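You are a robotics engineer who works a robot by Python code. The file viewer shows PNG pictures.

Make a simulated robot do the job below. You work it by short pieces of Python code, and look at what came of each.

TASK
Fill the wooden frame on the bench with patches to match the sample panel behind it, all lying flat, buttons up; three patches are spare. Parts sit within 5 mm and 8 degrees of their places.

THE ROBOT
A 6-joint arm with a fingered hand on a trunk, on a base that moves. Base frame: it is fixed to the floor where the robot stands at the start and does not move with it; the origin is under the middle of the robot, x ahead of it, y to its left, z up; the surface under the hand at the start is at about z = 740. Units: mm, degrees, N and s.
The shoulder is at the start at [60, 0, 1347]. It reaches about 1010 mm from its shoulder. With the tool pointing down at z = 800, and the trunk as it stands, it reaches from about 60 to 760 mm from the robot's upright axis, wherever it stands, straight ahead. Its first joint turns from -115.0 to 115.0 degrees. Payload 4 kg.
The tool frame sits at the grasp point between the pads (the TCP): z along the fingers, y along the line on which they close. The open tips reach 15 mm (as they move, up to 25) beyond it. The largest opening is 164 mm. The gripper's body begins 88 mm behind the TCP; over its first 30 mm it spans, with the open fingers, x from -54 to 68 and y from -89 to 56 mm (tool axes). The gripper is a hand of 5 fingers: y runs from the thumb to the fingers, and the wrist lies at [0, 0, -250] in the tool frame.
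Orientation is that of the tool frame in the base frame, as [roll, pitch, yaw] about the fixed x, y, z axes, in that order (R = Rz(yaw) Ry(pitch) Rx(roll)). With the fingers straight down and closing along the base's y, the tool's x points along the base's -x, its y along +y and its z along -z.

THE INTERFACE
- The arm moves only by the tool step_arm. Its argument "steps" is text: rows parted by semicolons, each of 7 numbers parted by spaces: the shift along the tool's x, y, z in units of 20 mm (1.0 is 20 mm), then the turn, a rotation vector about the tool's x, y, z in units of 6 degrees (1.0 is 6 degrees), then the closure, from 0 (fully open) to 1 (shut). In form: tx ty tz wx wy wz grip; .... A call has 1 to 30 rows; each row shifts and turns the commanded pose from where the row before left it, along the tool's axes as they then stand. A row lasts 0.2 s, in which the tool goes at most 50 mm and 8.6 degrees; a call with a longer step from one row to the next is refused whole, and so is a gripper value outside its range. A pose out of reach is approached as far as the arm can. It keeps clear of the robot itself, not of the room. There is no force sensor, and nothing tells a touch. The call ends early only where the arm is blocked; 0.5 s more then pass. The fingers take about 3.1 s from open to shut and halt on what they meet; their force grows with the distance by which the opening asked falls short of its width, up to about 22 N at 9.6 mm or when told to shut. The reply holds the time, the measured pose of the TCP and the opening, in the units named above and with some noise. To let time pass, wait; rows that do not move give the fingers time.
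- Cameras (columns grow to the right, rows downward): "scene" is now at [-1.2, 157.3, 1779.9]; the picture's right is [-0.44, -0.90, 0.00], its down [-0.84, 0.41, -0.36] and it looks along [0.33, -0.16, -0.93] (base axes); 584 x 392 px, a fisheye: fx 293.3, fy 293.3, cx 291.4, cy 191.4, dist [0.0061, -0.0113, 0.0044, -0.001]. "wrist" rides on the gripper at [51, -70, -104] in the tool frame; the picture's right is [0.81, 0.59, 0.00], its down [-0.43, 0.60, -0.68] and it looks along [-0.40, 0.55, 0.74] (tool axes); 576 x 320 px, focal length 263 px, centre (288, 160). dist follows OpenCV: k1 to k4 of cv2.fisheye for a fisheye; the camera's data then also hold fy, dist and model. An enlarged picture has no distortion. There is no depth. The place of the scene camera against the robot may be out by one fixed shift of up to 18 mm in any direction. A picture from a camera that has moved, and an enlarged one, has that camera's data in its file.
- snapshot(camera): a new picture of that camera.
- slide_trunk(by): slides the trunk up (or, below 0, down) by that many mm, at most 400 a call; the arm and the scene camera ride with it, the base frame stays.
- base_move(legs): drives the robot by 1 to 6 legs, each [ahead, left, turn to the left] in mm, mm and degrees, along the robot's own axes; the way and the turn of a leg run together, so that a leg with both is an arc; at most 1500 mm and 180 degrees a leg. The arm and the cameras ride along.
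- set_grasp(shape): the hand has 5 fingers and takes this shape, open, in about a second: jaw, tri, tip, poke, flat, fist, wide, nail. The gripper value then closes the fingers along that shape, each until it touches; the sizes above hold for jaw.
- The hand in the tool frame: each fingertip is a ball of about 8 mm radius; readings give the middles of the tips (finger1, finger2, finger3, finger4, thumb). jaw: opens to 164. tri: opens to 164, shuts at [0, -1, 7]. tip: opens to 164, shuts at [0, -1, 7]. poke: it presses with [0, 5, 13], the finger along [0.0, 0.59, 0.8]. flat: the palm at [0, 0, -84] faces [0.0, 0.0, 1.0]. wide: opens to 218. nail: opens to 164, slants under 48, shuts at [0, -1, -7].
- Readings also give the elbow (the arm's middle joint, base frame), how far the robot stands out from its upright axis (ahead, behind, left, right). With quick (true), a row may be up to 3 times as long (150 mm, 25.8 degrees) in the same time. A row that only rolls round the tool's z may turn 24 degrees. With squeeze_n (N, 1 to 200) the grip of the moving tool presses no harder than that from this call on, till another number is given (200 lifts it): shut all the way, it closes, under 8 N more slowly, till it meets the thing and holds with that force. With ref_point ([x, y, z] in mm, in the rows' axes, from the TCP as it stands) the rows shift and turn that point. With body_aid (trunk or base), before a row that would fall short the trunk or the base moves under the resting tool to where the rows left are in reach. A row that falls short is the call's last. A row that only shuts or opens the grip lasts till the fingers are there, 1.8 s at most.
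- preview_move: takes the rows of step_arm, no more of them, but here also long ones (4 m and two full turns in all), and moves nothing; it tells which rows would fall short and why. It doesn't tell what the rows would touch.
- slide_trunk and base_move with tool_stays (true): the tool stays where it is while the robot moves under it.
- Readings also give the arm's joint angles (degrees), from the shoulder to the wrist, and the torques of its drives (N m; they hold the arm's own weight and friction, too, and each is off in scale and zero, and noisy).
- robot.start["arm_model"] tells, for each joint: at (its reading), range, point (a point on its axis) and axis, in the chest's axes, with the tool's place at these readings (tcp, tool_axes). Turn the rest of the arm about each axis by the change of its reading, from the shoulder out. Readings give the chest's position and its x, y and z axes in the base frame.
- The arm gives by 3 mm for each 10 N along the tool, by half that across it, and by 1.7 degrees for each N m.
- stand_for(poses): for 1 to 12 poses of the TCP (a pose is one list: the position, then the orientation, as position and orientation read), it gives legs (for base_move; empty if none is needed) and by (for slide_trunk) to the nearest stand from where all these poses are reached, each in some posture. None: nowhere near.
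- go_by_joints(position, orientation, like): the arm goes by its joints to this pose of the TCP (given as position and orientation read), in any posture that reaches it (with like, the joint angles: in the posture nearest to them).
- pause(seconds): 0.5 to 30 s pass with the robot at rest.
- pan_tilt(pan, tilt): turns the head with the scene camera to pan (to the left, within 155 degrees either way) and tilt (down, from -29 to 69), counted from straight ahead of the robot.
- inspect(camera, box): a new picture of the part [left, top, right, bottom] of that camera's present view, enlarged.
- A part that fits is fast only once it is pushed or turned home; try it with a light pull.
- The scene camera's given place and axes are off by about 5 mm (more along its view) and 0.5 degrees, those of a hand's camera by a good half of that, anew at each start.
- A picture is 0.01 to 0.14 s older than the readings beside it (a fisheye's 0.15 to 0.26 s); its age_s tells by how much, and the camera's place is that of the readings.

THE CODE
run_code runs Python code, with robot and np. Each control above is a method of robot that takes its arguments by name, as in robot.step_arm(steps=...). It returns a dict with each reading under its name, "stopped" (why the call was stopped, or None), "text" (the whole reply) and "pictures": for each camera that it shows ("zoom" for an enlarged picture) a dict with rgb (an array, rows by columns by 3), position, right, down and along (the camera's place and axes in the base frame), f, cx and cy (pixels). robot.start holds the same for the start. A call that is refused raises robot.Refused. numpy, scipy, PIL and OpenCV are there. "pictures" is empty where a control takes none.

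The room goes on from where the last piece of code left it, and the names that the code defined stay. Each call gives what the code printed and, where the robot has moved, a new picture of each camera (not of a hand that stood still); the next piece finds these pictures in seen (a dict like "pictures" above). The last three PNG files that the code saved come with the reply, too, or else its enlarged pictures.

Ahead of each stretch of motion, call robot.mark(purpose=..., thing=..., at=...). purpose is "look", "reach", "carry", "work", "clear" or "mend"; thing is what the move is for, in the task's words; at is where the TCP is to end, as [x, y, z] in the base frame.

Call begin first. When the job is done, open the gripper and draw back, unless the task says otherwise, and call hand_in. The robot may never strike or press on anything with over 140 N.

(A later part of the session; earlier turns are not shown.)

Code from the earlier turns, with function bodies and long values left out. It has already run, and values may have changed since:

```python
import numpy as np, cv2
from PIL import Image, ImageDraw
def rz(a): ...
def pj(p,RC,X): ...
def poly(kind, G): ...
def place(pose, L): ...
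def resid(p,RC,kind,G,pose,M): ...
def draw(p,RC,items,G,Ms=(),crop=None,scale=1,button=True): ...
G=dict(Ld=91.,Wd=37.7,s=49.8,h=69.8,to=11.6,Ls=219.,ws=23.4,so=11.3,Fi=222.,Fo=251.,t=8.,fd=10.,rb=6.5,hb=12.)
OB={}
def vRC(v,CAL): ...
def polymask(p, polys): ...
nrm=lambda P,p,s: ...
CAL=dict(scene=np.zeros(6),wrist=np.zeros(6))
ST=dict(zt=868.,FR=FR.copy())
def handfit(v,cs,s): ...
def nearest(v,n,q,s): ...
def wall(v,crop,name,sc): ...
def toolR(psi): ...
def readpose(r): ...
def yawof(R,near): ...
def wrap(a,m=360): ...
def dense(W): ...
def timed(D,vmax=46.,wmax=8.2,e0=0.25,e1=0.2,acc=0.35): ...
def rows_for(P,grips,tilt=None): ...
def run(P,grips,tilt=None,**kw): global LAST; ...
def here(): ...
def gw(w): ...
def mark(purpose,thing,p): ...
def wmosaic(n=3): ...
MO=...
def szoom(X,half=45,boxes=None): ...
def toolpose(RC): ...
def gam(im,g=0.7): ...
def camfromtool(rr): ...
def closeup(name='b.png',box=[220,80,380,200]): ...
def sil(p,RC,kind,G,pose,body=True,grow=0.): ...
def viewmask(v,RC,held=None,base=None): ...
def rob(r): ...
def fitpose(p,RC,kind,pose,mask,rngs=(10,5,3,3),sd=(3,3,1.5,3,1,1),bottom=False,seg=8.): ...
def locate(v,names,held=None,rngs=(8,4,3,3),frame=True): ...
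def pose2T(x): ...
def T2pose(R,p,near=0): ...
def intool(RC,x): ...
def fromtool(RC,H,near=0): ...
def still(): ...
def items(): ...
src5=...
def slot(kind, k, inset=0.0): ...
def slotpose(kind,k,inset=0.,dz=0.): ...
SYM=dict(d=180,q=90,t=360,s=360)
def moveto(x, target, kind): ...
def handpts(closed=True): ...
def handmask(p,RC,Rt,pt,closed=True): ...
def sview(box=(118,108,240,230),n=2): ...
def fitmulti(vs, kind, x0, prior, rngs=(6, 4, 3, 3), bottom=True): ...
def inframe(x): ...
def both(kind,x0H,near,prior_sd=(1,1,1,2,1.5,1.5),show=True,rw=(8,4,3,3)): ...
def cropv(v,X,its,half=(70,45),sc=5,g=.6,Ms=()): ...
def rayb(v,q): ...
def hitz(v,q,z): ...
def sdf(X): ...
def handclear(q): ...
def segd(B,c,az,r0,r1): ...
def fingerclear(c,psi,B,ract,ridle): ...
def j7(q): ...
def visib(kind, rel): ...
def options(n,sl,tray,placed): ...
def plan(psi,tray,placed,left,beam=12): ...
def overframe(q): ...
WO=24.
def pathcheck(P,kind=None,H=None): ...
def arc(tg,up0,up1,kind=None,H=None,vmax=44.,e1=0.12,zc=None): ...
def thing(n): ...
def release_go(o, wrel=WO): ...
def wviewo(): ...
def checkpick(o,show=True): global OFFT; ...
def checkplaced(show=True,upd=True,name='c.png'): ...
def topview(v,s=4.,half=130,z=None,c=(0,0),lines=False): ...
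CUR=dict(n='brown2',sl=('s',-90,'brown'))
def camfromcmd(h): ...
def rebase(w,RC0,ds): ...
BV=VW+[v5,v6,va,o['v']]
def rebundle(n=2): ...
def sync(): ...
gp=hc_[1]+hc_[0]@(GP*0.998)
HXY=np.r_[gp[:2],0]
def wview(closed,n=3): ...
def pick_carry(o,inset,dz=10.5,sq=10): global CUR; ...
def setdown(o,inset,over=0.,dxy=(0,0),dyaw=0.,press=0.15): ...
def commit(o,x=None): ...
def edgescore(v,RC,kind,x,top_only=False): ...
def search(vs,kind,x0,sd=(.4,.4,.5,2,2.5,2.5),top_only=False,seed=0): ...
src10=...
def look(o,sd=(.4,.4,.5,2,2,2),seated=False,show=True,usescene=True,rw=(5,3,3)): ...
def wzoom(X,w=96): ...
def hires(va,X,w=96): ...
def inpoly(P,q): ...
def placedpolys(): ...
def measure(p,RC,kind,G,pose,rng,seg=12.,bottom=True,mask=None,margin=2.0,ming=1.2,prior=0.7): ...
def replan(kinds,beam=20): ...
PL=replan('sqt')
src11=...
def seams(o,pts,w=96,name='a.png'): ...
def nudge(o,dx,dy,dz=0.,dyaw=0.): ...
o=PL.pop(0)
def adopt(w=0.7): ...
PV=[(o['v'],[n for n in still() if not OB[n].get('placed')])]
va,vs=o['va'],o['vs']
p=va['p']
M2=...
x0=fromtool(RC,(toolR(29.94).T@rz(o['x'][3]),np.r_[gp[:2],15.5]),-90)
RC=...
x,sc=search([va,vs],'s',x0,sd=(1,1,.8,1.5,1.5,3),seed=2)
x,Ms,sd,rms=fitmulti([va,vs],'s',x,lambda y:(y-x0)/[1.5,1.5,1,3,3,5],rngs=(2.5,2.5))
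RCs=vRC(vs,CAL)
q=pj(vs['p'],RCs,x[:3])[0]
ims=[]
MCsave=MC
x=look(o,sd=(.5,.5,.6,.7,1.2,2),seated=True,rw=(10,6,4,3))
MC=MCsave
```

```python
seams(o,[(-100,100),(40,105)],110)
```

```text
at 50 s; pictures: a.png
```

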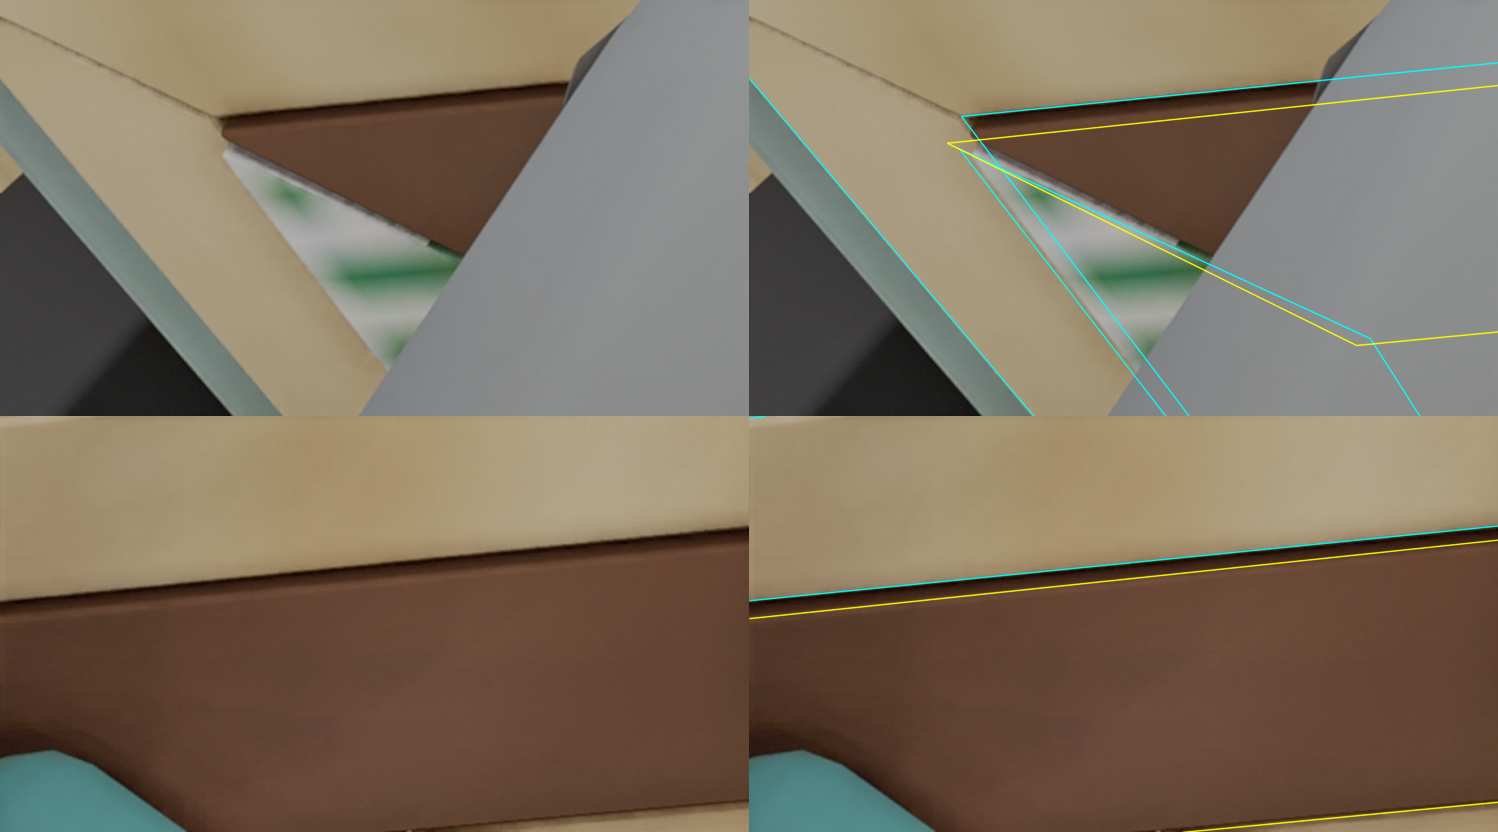

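```python
x=slotpose('s',90);x[0]-=0.5;commit(o,x);HZ=gp[2]=15.8
def release_go(o,wrel=WO):
    b=OB[o['n']]['pose'];tg=np.array([b[0],b[1],b[2]+HZ,o['pk']]);tg[:2]-=(toolR(o['pk'])@HXY)[:2]
    mark('clear',thing(CUR['n']),here()+[0,0,14,0]);h=here()+[0,0,0.5,0];run([h,h],gw(wrel))
    P=arc(tg,14,16)
    mark('reach',thing(o['n']),tg);g=np.full(len(P),gw(WO));g[:3]=gw(wrel)
    return run(P,g)
BV.append(PV[0][0]);BV[-1]['names']=PV[0][1];BV[-1]['ds']=np.array([.4,.4,.4,.08,.08,.08])
for w in BV[4:]: w['ds']=np.array([.4,.4,.4,.08,.08,.08])
o=PL.pop(0)
release_go(o)
checkpick(o);print(o['H'][1]-gp,LAST['fingertips']);vs=checkplaced()
```

```text
t 51.6 rows 2 cmd [689.96 685.05 900.31  30.25] meas-cmd [-1.04  0.01 -0.11] [-0.05  0.09 -0.25] w 23.9  
path ok (79.7, 99.0, 103) bow 0
t 56.5 rows 19 cmd [743.85  64.45 889.27  78.5 ] meas-cmd [0.54 1.39 0.13] [-0.12 -0.08  0.1 ] w 24.9  
located [ 0.05  0.05  0.28  0.03 -0.09 -0.08] 12 0.55 true-cmd [-0.01 -0.24 -0.22] | patch moved [-0.23  0.35 -0.   -0.04] 3 | in tool [-0.19  0.69 15.58]
[ 0.54828391 -0.30498691 -0.21550623] [[112.2, -36.9, -9.4], [12.6, 15.6, 6.6], [-11.0, 16.2, 5.9], [-110.2, -34.8, -7.9], [-0.1, -20.3, 6.4]]
scene [-1.58 -1.85  1.04 -0.   -0.04  0.22] 72 0.08
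   green1 180 off slot [ 0.05 -0.04 -0.01] vs kept [ 0.05  0.06 -0.02] 54 0.16
   brown1 90 off slot [-0.48 -0.06  0.05] vs kept [ 0.02 -0.07  0.05] 29 0.17
   green2 0 off slot [-0.16  0.38  0.11] vs kept [0.04 0.04 0.04] 29 0.16
   brown2 -90 off slot [ 0.41  0.01 -0.02] vs kept [ 0.12  0.05 -0.03] 29 0.1
at 57 s; pictures: scene, wrist, a.png, c.png
```

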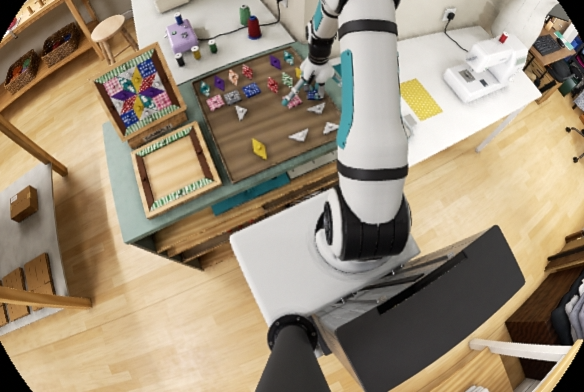

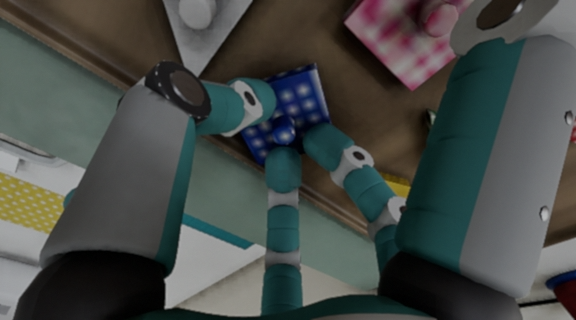

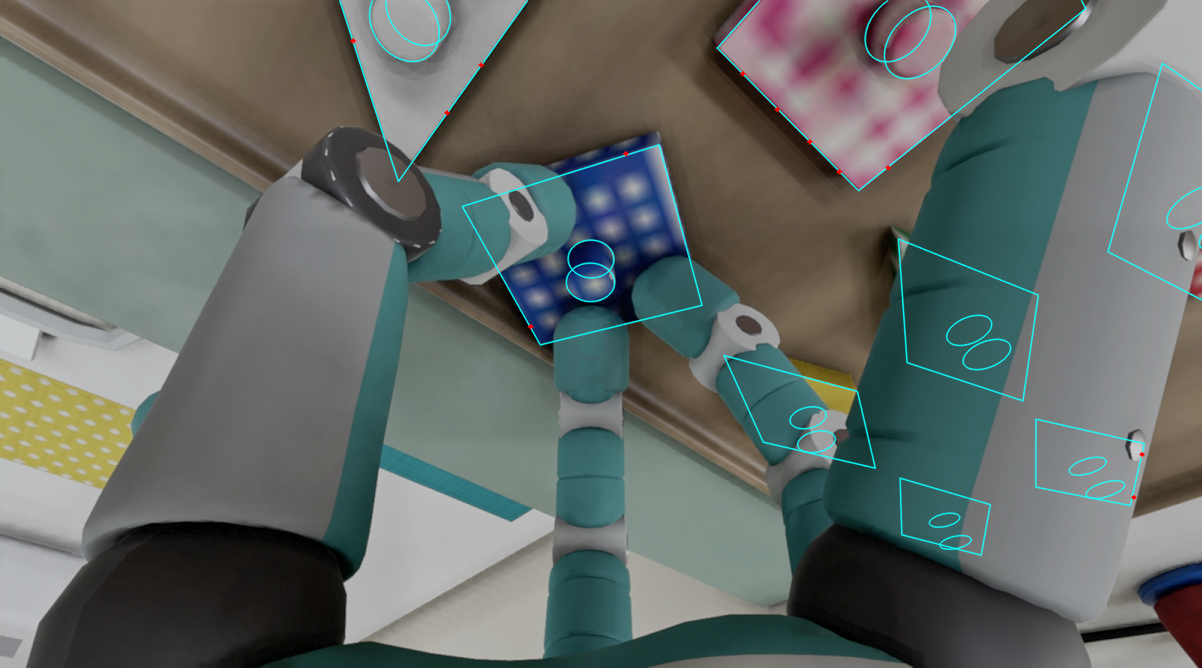

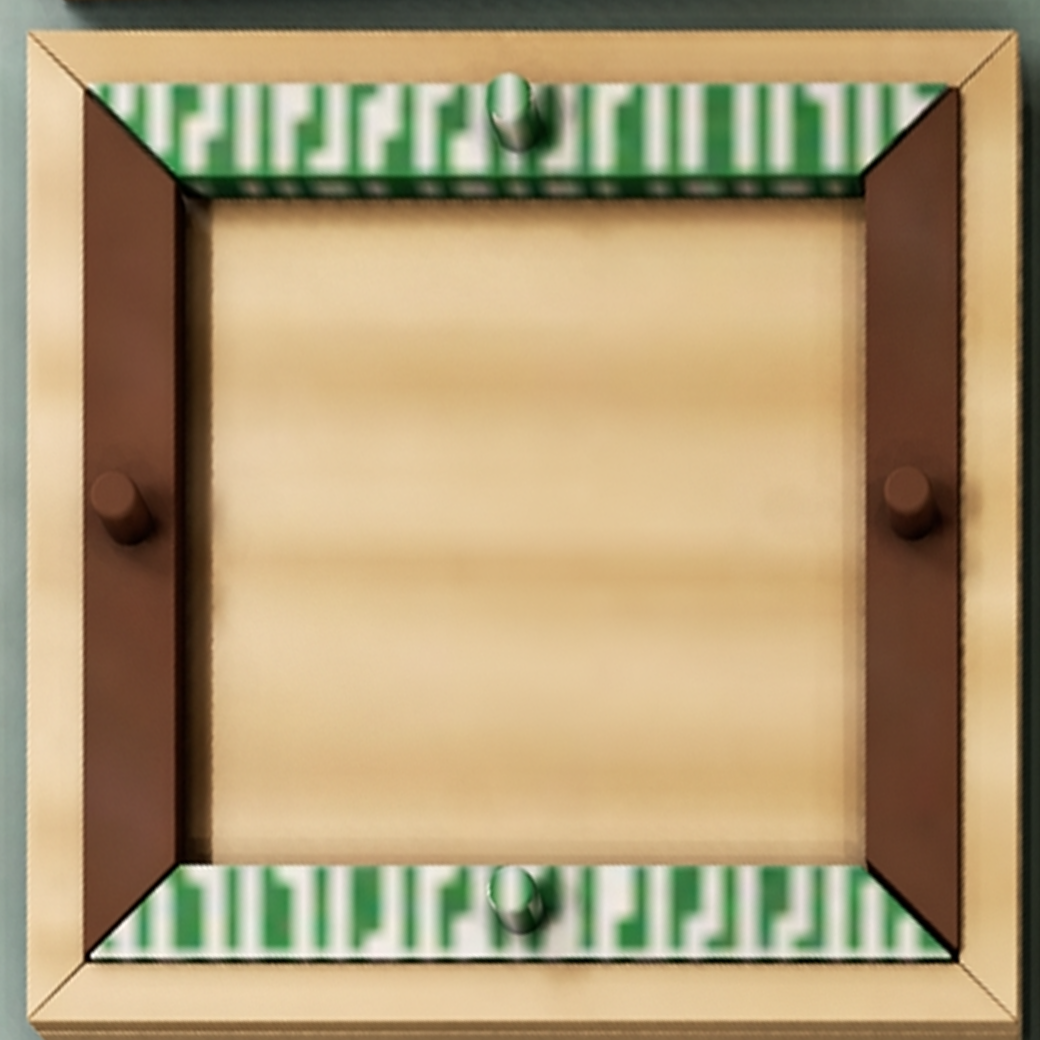

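```python
adopt()
src5=src5.replace("mask=mk(v['mask0']),seg=8.)","mask=mk(v['mask0']),seg=8. if kind=='s' else 4.5,margin=1.5)")
open('tk5.py','w').write(src5);exec(src5)
src10=src10.replace("[m for m in still() if not OB[m].get('placed')]","still()").replace("rw=(5,3,3)","rw=(9,6,4,3)")
open('tk10.py','w').write(src10);exec(src10)
def wview(closed,n=3):
    p=wmosaic(n)
    return dict(p=p,cam='wrist',RC0=camfromcmd(here()),d=np.zeros(6),ds=np.array([.8,.8,.8,.13,.13,.13]),mask0=polymask(p,MC if closed else MO),cmd=here())
pick_carry(o,inset=1.2);print(LAST['fingertips'])
x=look(o,sd=(.5,.5,.5,2.5,1.5,1.5))
```

```text
t 57.2 rows 1 cmd [743.85  64.45 889.27  78.5 ] meas-cmd [0.88 1.62 0.33] [-0.12 -0.08  0.1 ] w 13.5  
path ok (58.9, 69.0, 10) bow 0
t 61.3 rows 16 cmd [751.1  525.81 909.95 108.04] meas-cmd [0.07 2.2  1.05] [ 0.13 -0.06 -0.14] w 7.5  
[[95.2, -30.4, 3.7], [7.1, 9.4, 5.9], [-6.4, 9.2, 7.0], [-98.3, -31.7, 1.5], [-0.3, -10.9, 6.4]]
wrist [ 0.43  0.49  0.23 -0.03 -0.19  0.08] 56 0.44
prior  [ 60.99 -60.65  13.02  -0.19   0.01  -0.07] 
search [ 59.93 -60.64  12.6   -0.42   1.09  -0.07] 7.8 
fit    [ 59.98 -61.21  12.47   0.04   2.07  -0.22] [0.16 0.13 0.35 0.33 0.75 0.48] [0.37, 0.48] [22, 16] scene loc 124 0.19
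off slot [-1.67  0.44 10.17  0.04]
at 61 s; pictures: scene, wrist, a.png, b.png
```

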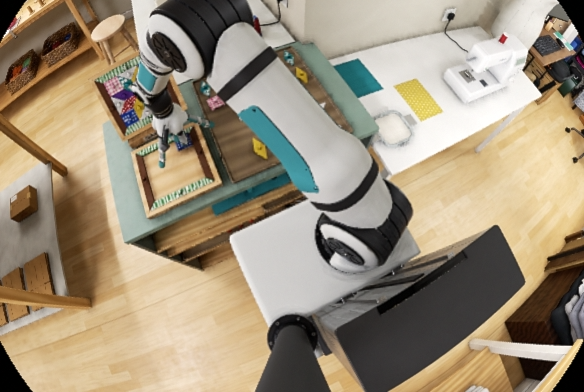

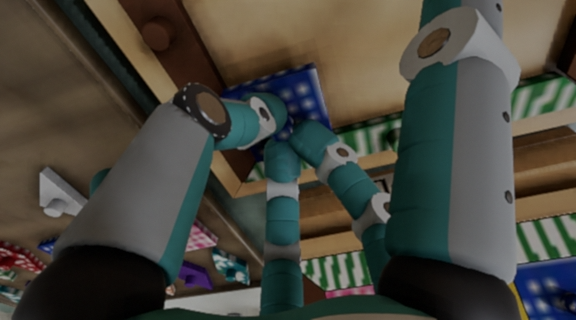

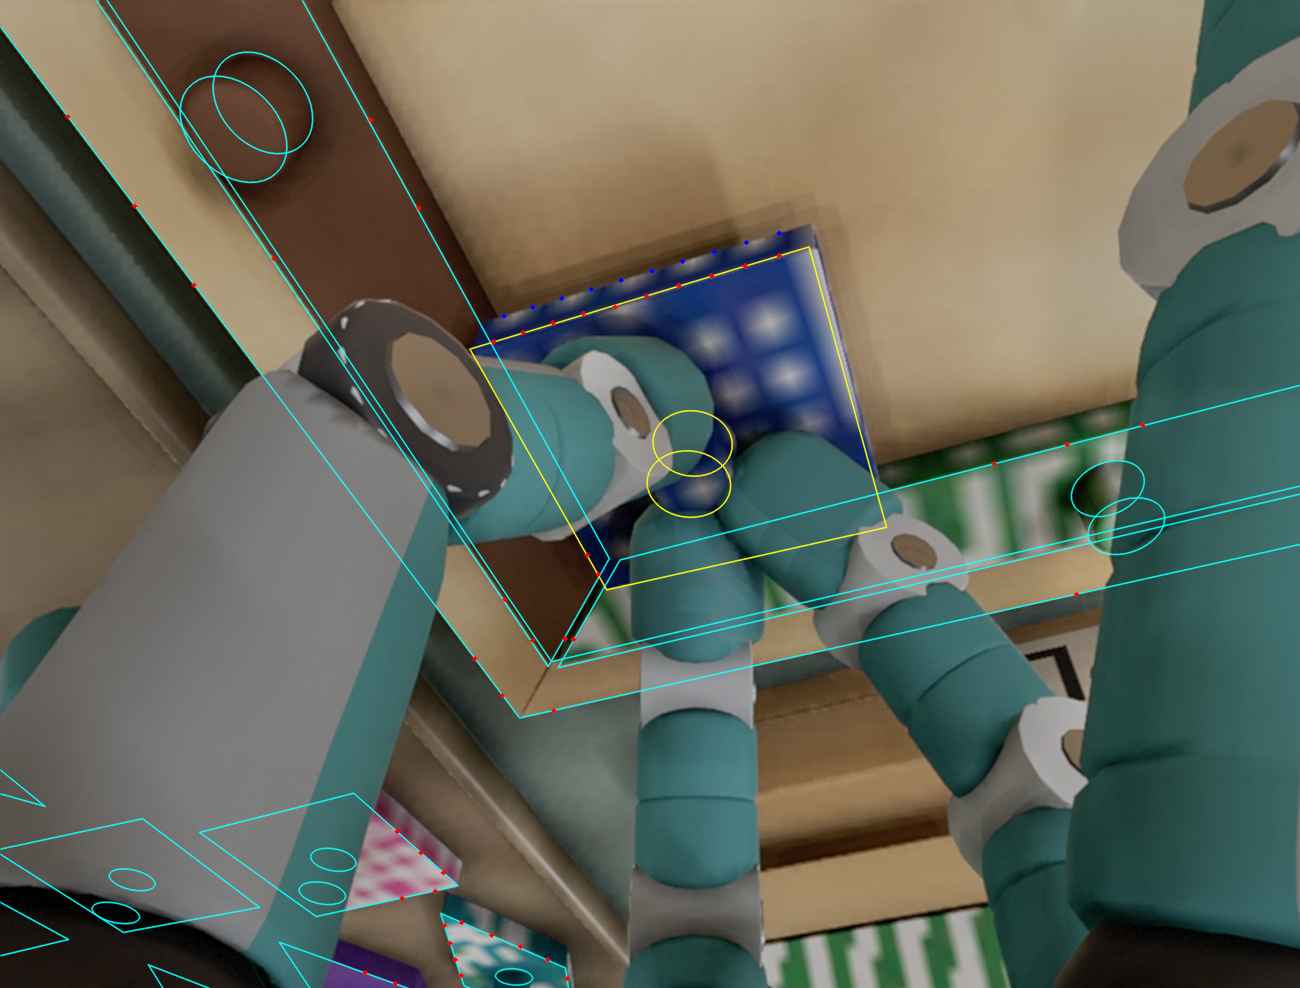

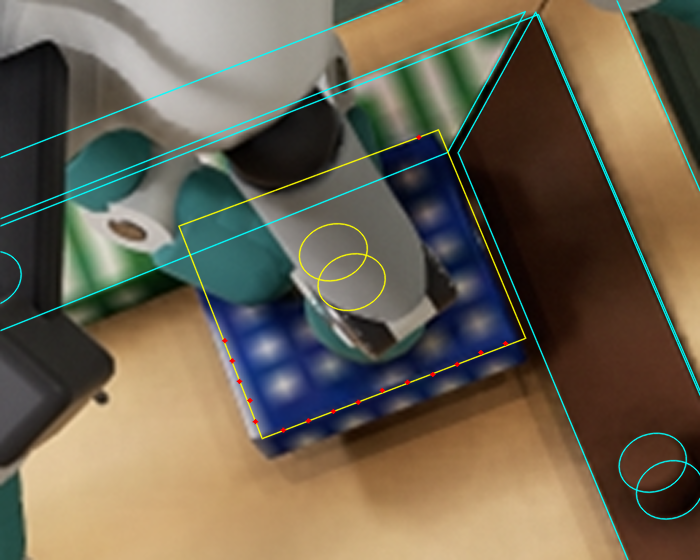

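```python
src11=src11.replace("""                    if not fr and not nb and 0.6<side<2.2: continue
""","").replace("m=q[1]+off*nn\n","m=q[1]+(off-(0.7*side if lev==0 and not fr and not nb and 0<side<2.2 else 0))*nn\n")
open('tk11.py','w').write(src11);exec(src11)
p=o['va']['p']
MC=MC+[nrm([(1170,-5),(1160,85),(1105,150),(1105,205),(1128,232),(1105,350),(1085,560),(1065,700),(1250,700),(1250,-5)],p,1)]
def refit(o,sd=(.5,.5,.5,2.5,1.5,1.5),seated=False,usescene=True,x0=None,dosearch=True,rw=(4,3)):
    kind=OB[o['n']]['kind'];va,vs=o['va'],o['vs'];va['mask0']=polymask(va['p'],MC)
    RC,n,rms=locate(va,still(),(kind,o['xh']),rngs=rw);print('wrist',va['d'].round(2),n,round(rms,2))
    if x0 is None: x0=fromtool(RC,o['H0'],o['yaw'])
    V_=[va,vs] if usescene else [va]
    xs,sc=search(V_,kind,x0,sd,top_only=seated) if dosearch else (x0,0)
    x,Ms,s2,r2=fitmulti(V_,kind,xs,lambda y:(y-x0)/np.array(sd)/1.2,rngs=(2.5,2.5),bottom=not seated)
    print('prior ',inframe(x0).round(2),'\nsearch',inframe(xs).round(2),round(sc,1),'\nfit   ',inframe(x).round(2),s2.round(2),r2,[len(M) for M in Ms])
    e=inframe(x)[:4]-inframe(slotpose(kind,o['sl'][1]));e[3]=wrap(e[3],SYM[kind]);print('off slot',e.round(2))
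    o.update(xh=x,H=intool(RC,x));showfit(o,Ms);return x
def showfit(o,Ms=()):
    kind=OB[o['n']]['kind'];va,vs=o['va'],o['vs'];x=o['xh'];RC=vRC(va,CAL);RCs=vRC(vs,CAL)
    P=poly(kind,G);q=pj(va['p'],RC,place(x,np.column_stack([P,np.zeros(len(P))])));lo=q.min(0)-70;hi=q.max(0)+70
    Image.fromarray(gam(draw(va['p'],RC,items()+[(kind,x,(255,255,0))],G,Ms[:1],crop=(*lo,*hi),scale=2.2))).save('a.png')
    q=pj(vs['p'],RCs,x[:3])[0];hw=120
    Image.fromarray(draw(vs['p'],RCs,items()+[(kind,x,(255,255,0))],G,Ms[1:],crop=(q[0]-hw,q[1]-hw*.85,q[0]+hw,q[1]+hw*.85),scale=3.3)).save('b.png')
o['H0']=(toolR(78.5).T@rz(o['x'][3]),np.r_[gp[:2],15.9])
x=refit(o,usescene=False)
```

```text
wrist [ 0.42  0.48  0.23 -0.04 -0.19  0.08] 54 0.44
prior  [ 60.98 -60.66  12.7   -0.19  -0.09  -0.01] 
search [ 60.19 -60.76  11.92  -0.98  -0.44   0.01] 3.9 
fit    [ 60.15 -60.84  12.19  -0.52   1.1   -0.72] [0.21 0.06 0.43 0.21 0.56 0.59] [0.32] [29]
off slot [-1.5   0.81  9.89 -0.52]
at 61 s; pictures: a.png, b.png
```

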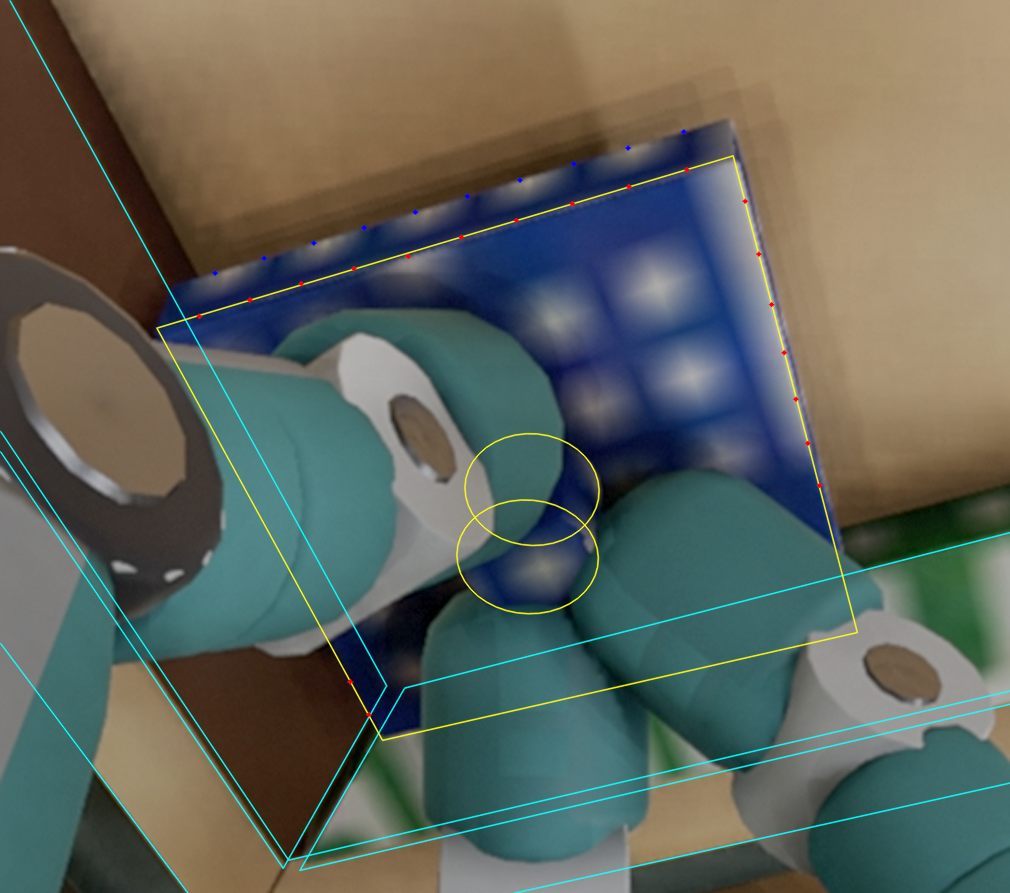

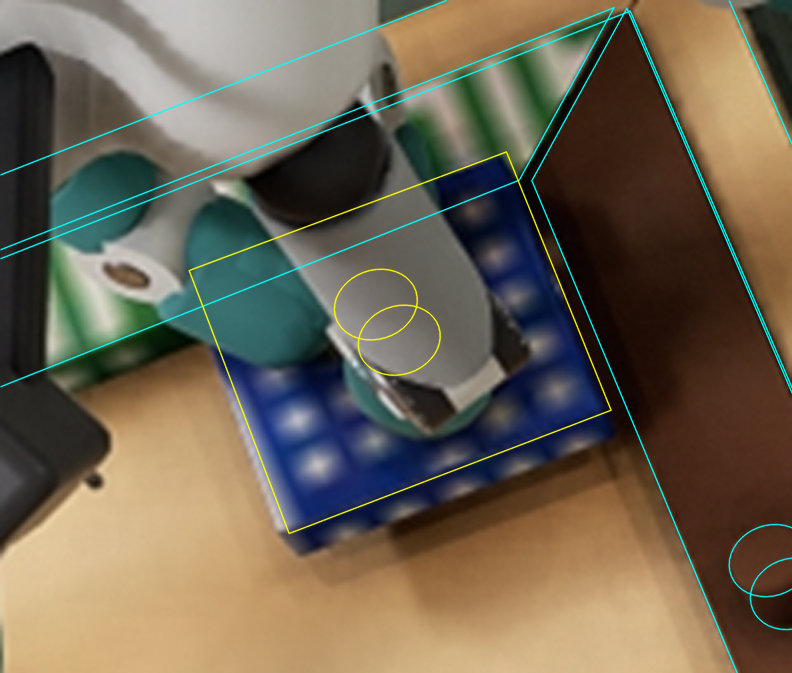

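```python
o['xh'][1]+=0.2
src10=src10.replace("kind=OB[o['n']]['kind'];H=o['H']\n","kind=OB[o['n']]['kind'];H=o['H0']=o['H']\n")
src10=src10[:src10.index("    if show:")]+"    if show: showfit(o,Ms)\n    return x\n"
open('tk10.py','w').write(src10);exec(src10)
setdown(o,inset=1.2,over=0.2)
x=look(o,sd=(.3,.3,.4,1,1,1),seated=True,usescene=False)
```

```text
t 62.9 rows 6 cmd [752.81 524.61 899.91 108.56] meas-cmd [ 1.07  0.99 -0.21] [ 0.   -0.   -0.16] w 7.4  
wrist [ 0.08  0.42 -0.17  0.01 -0.19  0.08] 49 0.46
prior  [ 61.36 -62.24   2.34   0.     1.11  -0.68] 
search [ 61.3  -61.75   2.34   0.15   1.57  -0.75] 4.0 
fit    [ 61.31 -62.     2.13   0.22   1.66  -0.38] [0.24 0.07 0.36 0.22 0.55 0.94] [0.41] [19] scene loc 127 0.13
off slot [-0.33 -0.35 -0.17  0.22]
at 63 s; pictures: scene, wrist, a.png, b.png
```

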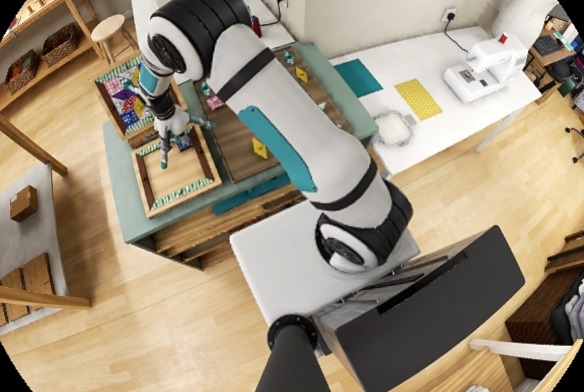

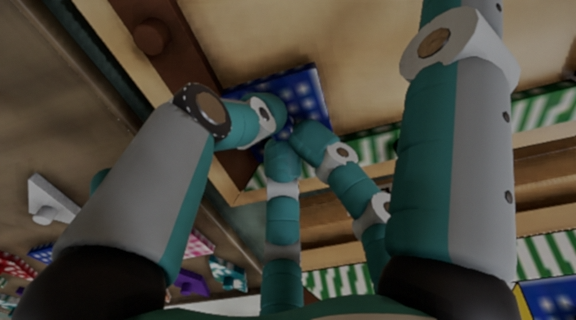

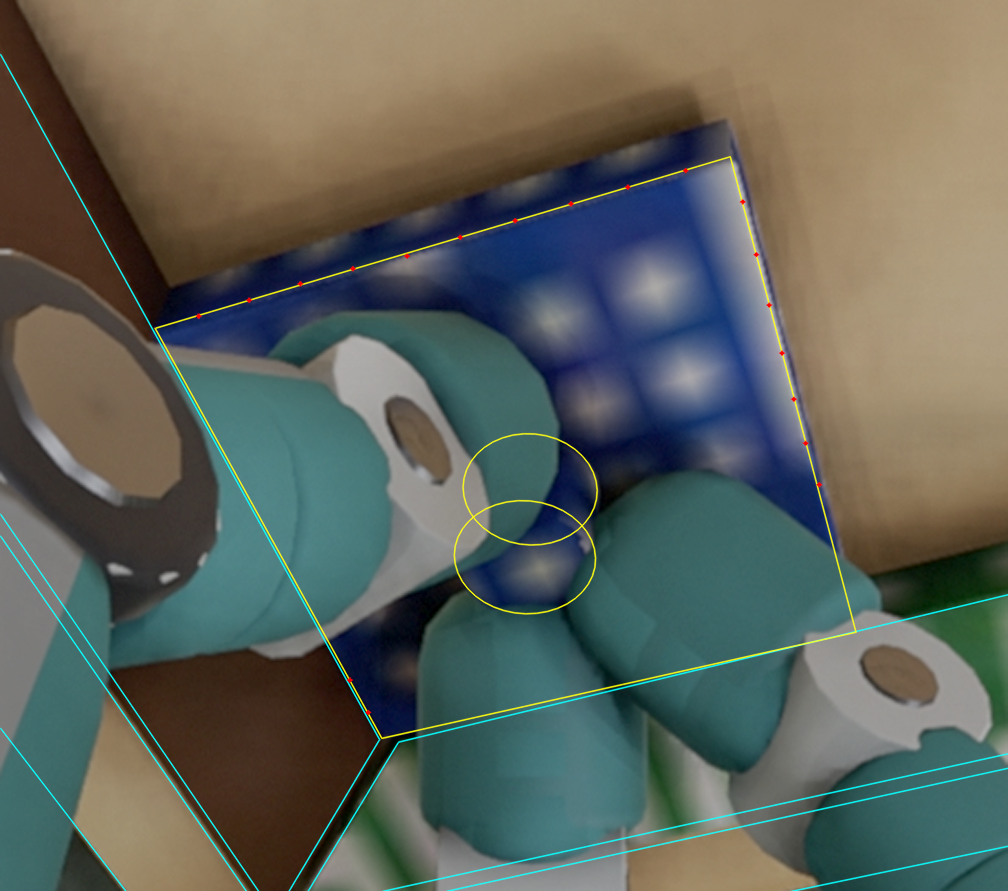

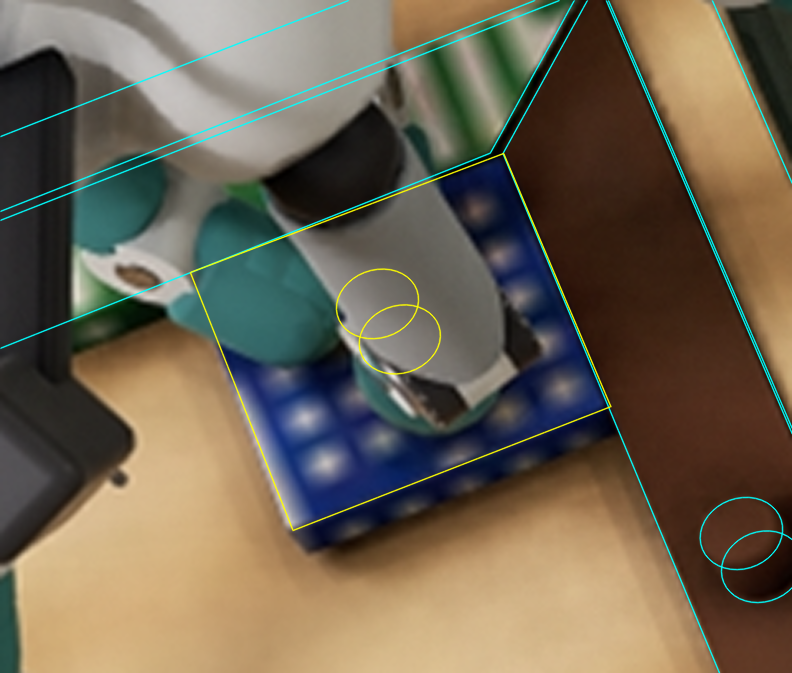

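```python
def nextpick(x,wrel=WO,show=False):
    global o
    commit(o,x);o=PL.pop(0);print('NEXT',o['n'],o['sl'])
    release_go(o,wrel);checkpick(o,show=show);print('grasp offset',(o['H'][1]-gp).round(2));vs=checkplaced();adopt(0.5)
    if np.abs(o['H'][1]-gp).max()>2.5: raise RuntimeError('look first')
x[1]+=0.15
nextpick(x)
pick_carry(o,inset=1.2);print(LAST['fingertips'])
x=look(o,sd=(.5,.5,.4,2.5,1.2,1.2),usescene=False)
```

```text
NEXT blue1 ('q', 135, 'blue')
t 64.5 rows 2 cmd [752.81 524.61 900.41 108.56] meas-cmd [ 1.11  0.89 -0.71] [ 0.   -0.   -0.16] w 25.6  
path ok (51.3, 99.0, 23) bow 0
t 67.2 rows 12 cmd [855.67 249.88 889.27 111.64] meas-cmd [0.32 0.23 1.53] [ 0.07 -0.19 -0.14] w 25.6  
located [-0.5   0.8  -0.43 -0.07 -0.26  0.04] 28 0.43 true-cmd [ 0.13 -1.17  0.98] | patch moved [0.02 0.06 0.   0.12] 7 | in tool [ 0.5   1.36 16.77]
grasp offset [1.24 0.36 0.97]
scene [-3.11 -1.93  1.8   0.   -0.01  0.2 ] 69 0.1
   blue2 -45 off slot [-1.19  0.27  0.31] vs kept [-0.86  0.46  0.1 ] 24 0.41
   green1 180 off slot [ 0.04 -0.02 -0.01] vs kept [ 0.01  0.03 -0.01] 54 0.16
   brown1 90 off slot [-0.48 -0.06  0.06] vs kept [ 0.01 -0.02  0.03] 29 0.16
   green2 0 off slot [-0.13  0.37  0.16] vs kept [ 0.05 -0.    0.06] 29 0.19
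   brown2 -90 off slot [ 0.8  -0.02 -0.13] vs kept [ 0.42 -0.01 -0.12] 29 0.17
t 68.9 rows 2 cmd [855.55 251.17 888.3  111.64] meas-cmd [1.12 0.58 1.6 ] [ 0.02 -0.32 -0.14] w 5.5  
path ok (80.7, 76.6, 27) bow 0
t 72.3 rows 16 cmd [629.53 646.03 910.17 107.88] meas-cmd [ 0.38  1.11 -0.87] [ 0.13  0.25 -0.08] w 5.8  
[[89.0, -28.3, 5.8], [7.1, 8.7, 6.1], [-7.0, 9.8, 6.6], [-90.2, -28.9, 4.6], [-0.2, -11.9, 6.8]]
wrist [ 0.02  0.85  0.2   0.25 -0.1   0.05] 109 0.48
prior  [-60.3   60.17  12.87   0.11   0.22   0.27] 
search [-61.65  60.25  12.61   1.14  -2.32   0.99] 3.9 
fit    [-61.6   60.1   12.4    1.09  -0.65  -0.75] [0.23 0.05 0.37 0.2  0.66 0.82] [0.51] [26] scene loc 112 0.26
off slot [ 0.04 -1.54 10.1   1.09]
at 72 s; pictures: scene, wrist, c.png, a.png, b.png
```

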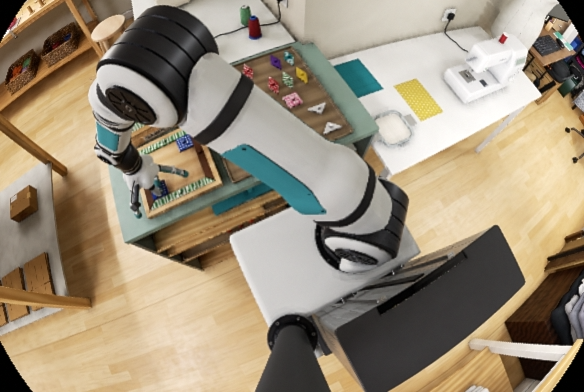

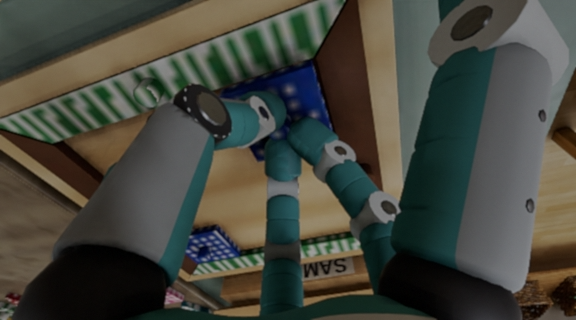

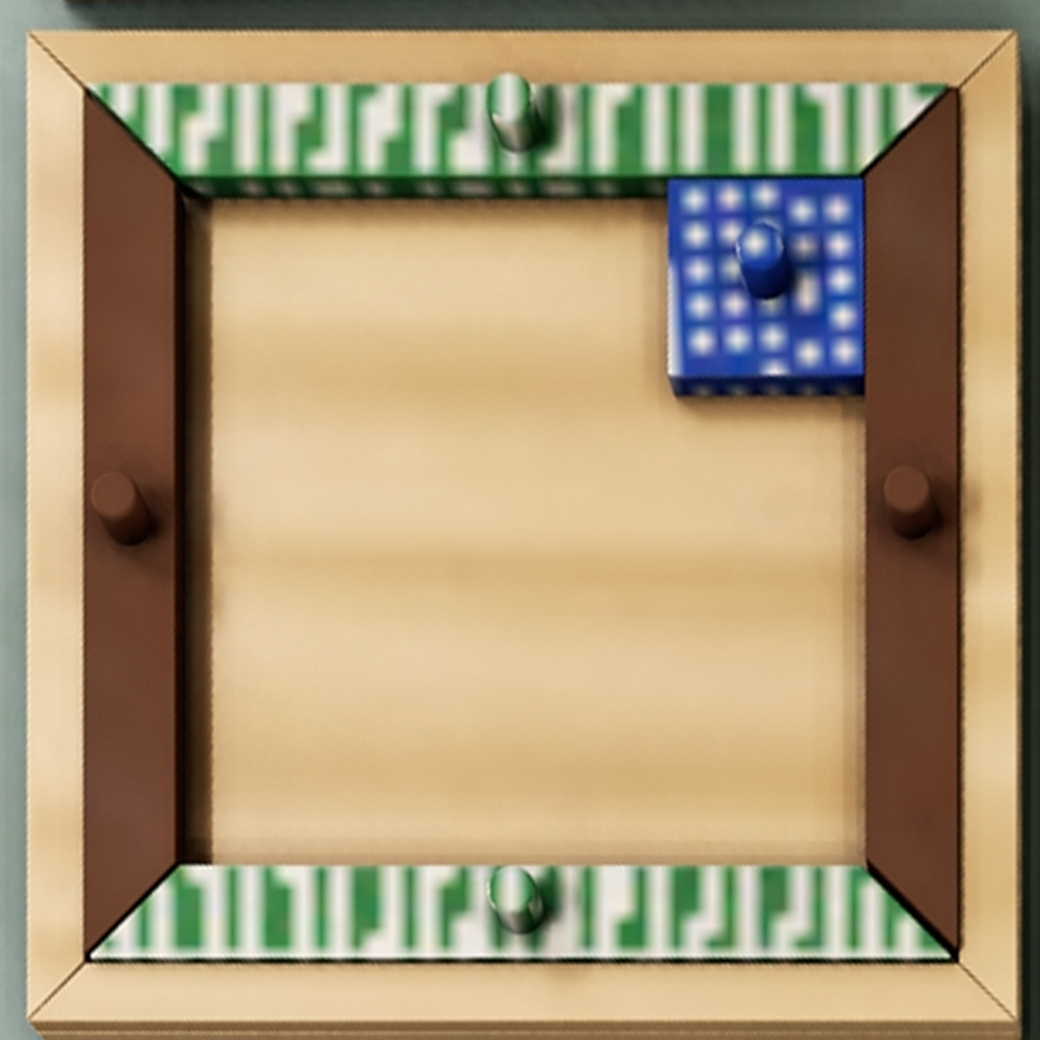

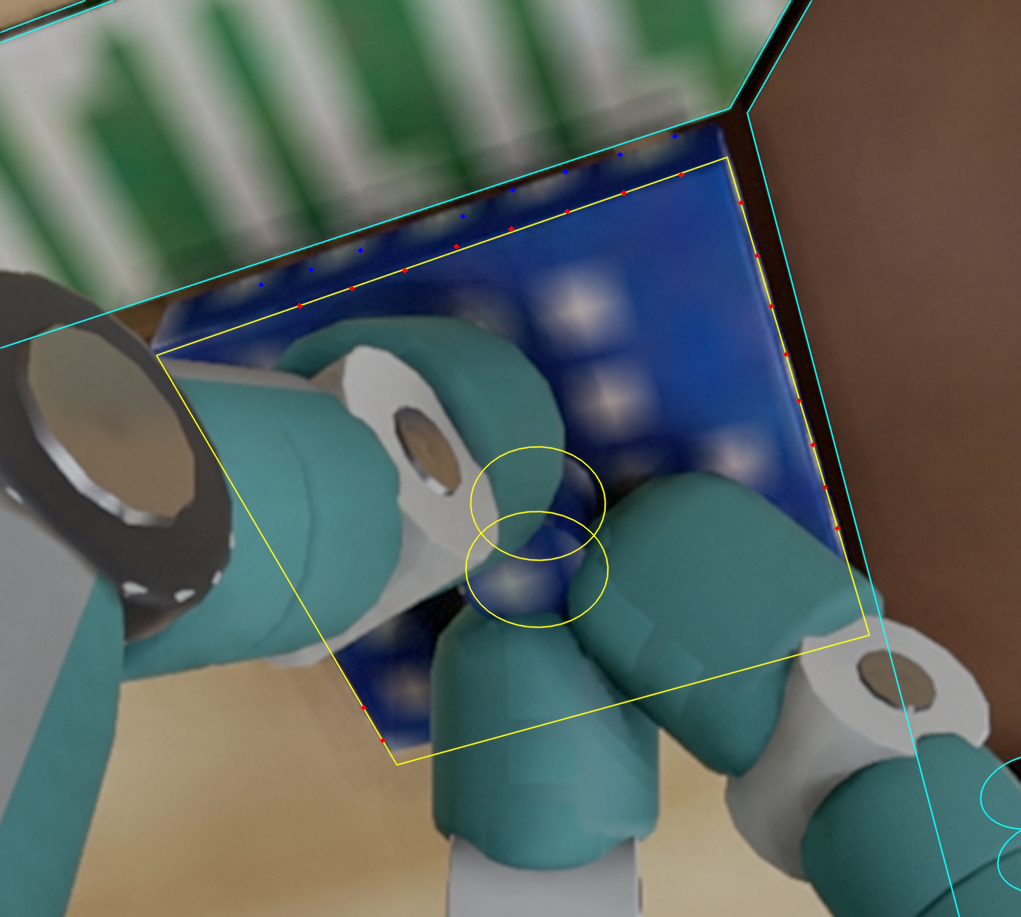

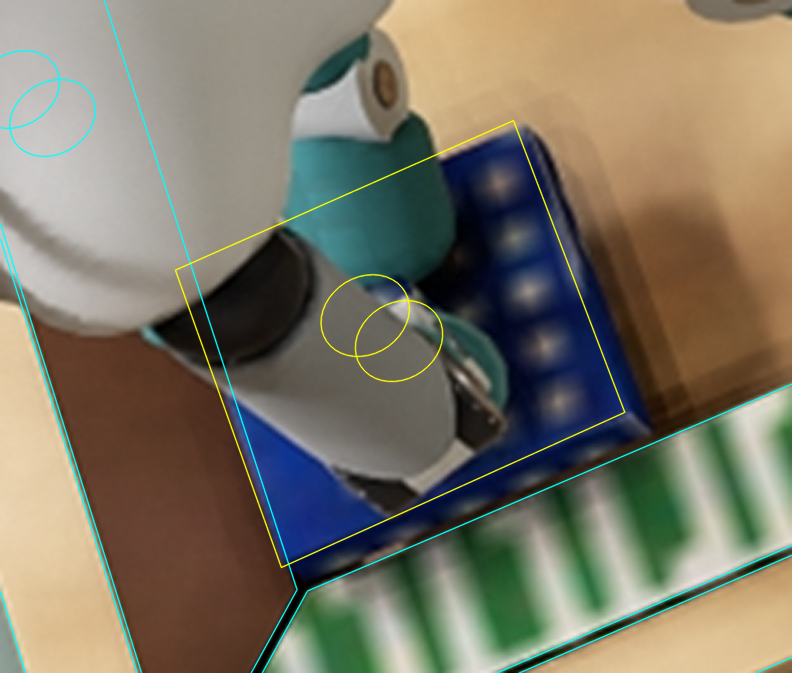

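```python
src12='''
def showfit(o,Ms=()):
    global CROP
    kind=OB[o['n']]['kind'];va,vs=o['va'],o['vs'];x=o['xh'];RC=vRC(va,CAL);RCs=vRC(vs,CAL)
    P=poly(kind,G);q=pj(va['p'],RC,place(x,np.column_stack([P,np.zeros(len(P))])));lo=np.maximum(q.min(0)-60,0).astype(int);hi=q.max(0)+60
    sc=min(2.4,1150/max(hi-lo));CROP=(lo,sc)
    Image.fromarray(gam(draw(va['p'],RC,items()+[(kind,x,(255,255,0))],G,Ms[:1],crop=(*lo,*hi),scale=sc))).save('a.png')
    q=pj(vs['p'],RCs,x[:3])[0];hw=120
    Image.fromarray(draw(vs['p'],RCs,items()+[(kind,x,(255,255,0))],G,Ms[1:],crop=(q[0]-hw,q[1]-hw*.85,q[0]+hw,q[1]+hw*.85),scale=3)).save('b.png')
def manual(o,pts,sd=(.6,.6,.5,2.5,2,2),seated=False,crop=None):
    # pts: points of the last a.png that lie on the patch's top outline
    kind=OB[o['n']]['kind'];va=o['va'];RC=vRC(va,CAL);lo,sc=crop or CROP;x=o['xh'].copy();P=poly(kind,G);n=len(P);Mm=[]
    q=pj(va['p'],RC,place(x,np.column_stack([P,np.zeros(n)])))
    for pt in pts:
        m=(np.array(pt[:2])+.5)/sc-.5+lo;best=None
        for e in range(n):
            a,b=q[e],q[(e+1)%n];t=np.clip((m-a)@(b-a)/((b-a)@(b-a)),0,1);d=np.linalg.norm(a+t*(b-a)-m)
            if best is None or d<best[0]: best=(d,e,t,np.array([(b-a)[1],-(b-a)[0]])/np.linalg.norm(b-a))
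        Mm.append((best[1],best[2],0,*m,*best[3],1.))
    Mm=np.array(Mm);x0=fromtool(RC,o['H0'],o['yaw'])
    pr=lambda y:np.r_[(y-x0)/np.array(sd),resid(va['p'],RC,kind,G,y,Mm)/0.5]
    x,Ms,s2,r2=fitmulti([va],kind,x,pr,rngs=(3,2.5,2.5),bottom=not seated)
    print('fit   ',inframe(x).round(2),s2.round(2),r2,resid(va['p'],RC,kind,G,x,Mm).round(1))
    e=inframe(x)[:4]-inframe(slotpose(kind,o['sl'][1]));e[3]=wrap(e[3],SYM[kind]);print('off slot',e.round(2))
    o.update(xh=x,H=intool(RC,x));showfit(o,Ms);return x
'''
open('tk12.py','w').write(src12);exec(src12)
P=poly('q',G);q=pj(o['va']['p'],vRC(o['va'],CAL),place(o['xh'],np.column_stack([P,np.zeros(4)])));lo=(q.min(0)-70).astype(int)
x=manual(o,[(405,752),(428,745),(200,335),(260,314)],crop=(lo,2.2))
```

```text
fit    [-62.14  60.    12.56   0.74   0.12   0.7 ] [0.19 0.05 0.36 0.16 0.45 0.32] [0.58] [ 0.1 -0.3 -0.4 -0. ]
off slot [-0.49 -1.65 10.26  0.74]
at 72 s; pictures: a.png, b.png
```

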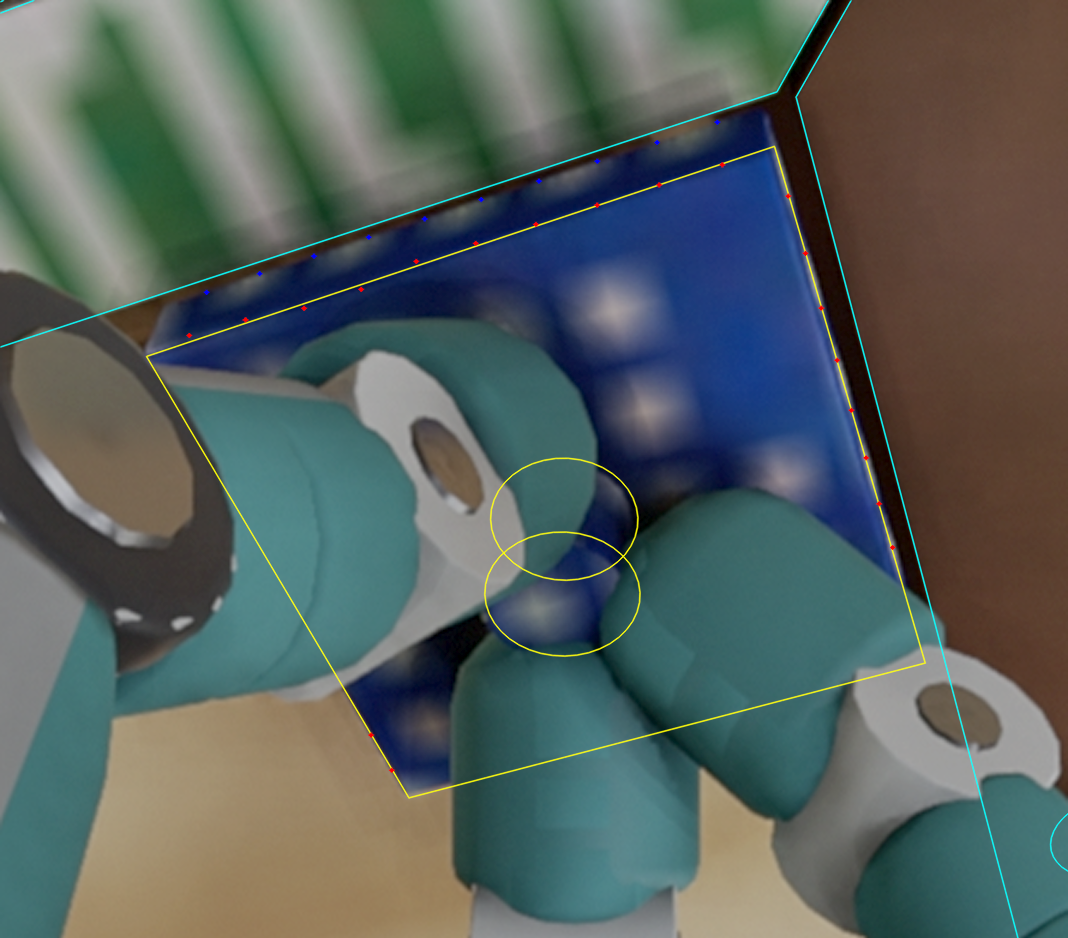

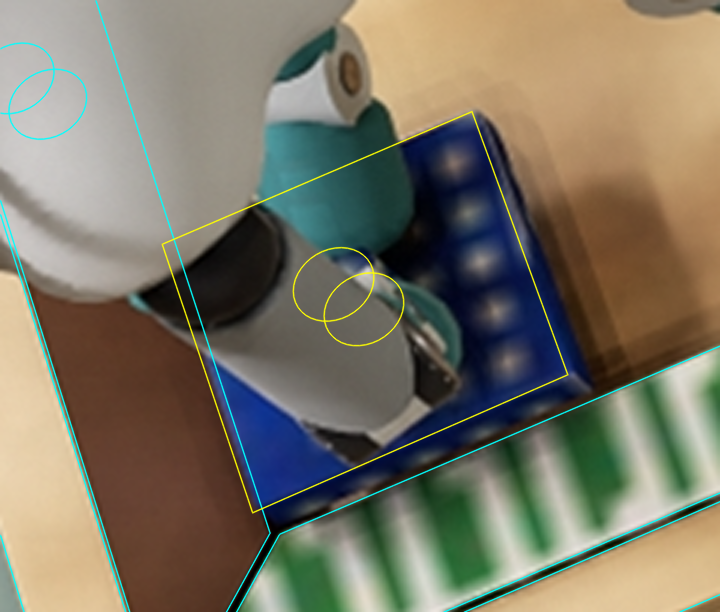

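```python
print(o['H'][1]);gp[:2]=[0.,0.1];HXY=np.r_[gp[:2],0]
setdown(o,inset=1.2,over=0.35)
x=look(o,sd=(.3,.3,.3,1,.8,.8),seated=True,usescene=False)
```

```text
[-0.35540451 -0.80468651 16.11189976]
t 73.6 rows 6 cmd [629.66 648.03 899.76 107.14] meas-cmd [0.07 0.74 1.84] [-0.13 -0.25  0.06] w 5.2  
wrist [-0.69  0.71  0.05 -0.17 -0.03 -0.25] 92 0.49
prior  [-61.56  61.18   2.78   0.26  -0.16   0.35] 
search [-61.9   60.43   2.7   -0.03  -0.22   0.16] 5.4 
fit    [-61.46  60.4    2.88   0.08   0.09   0.42] [0.2  0.06 0.29 0.18 0.44 0.78] [0.12] [19] scene loc 100 0.26
off slot [ 0.19 -1.25  0.58  0.08]
at 74 s; pictures: scene, wrist, a.png, b.png
```

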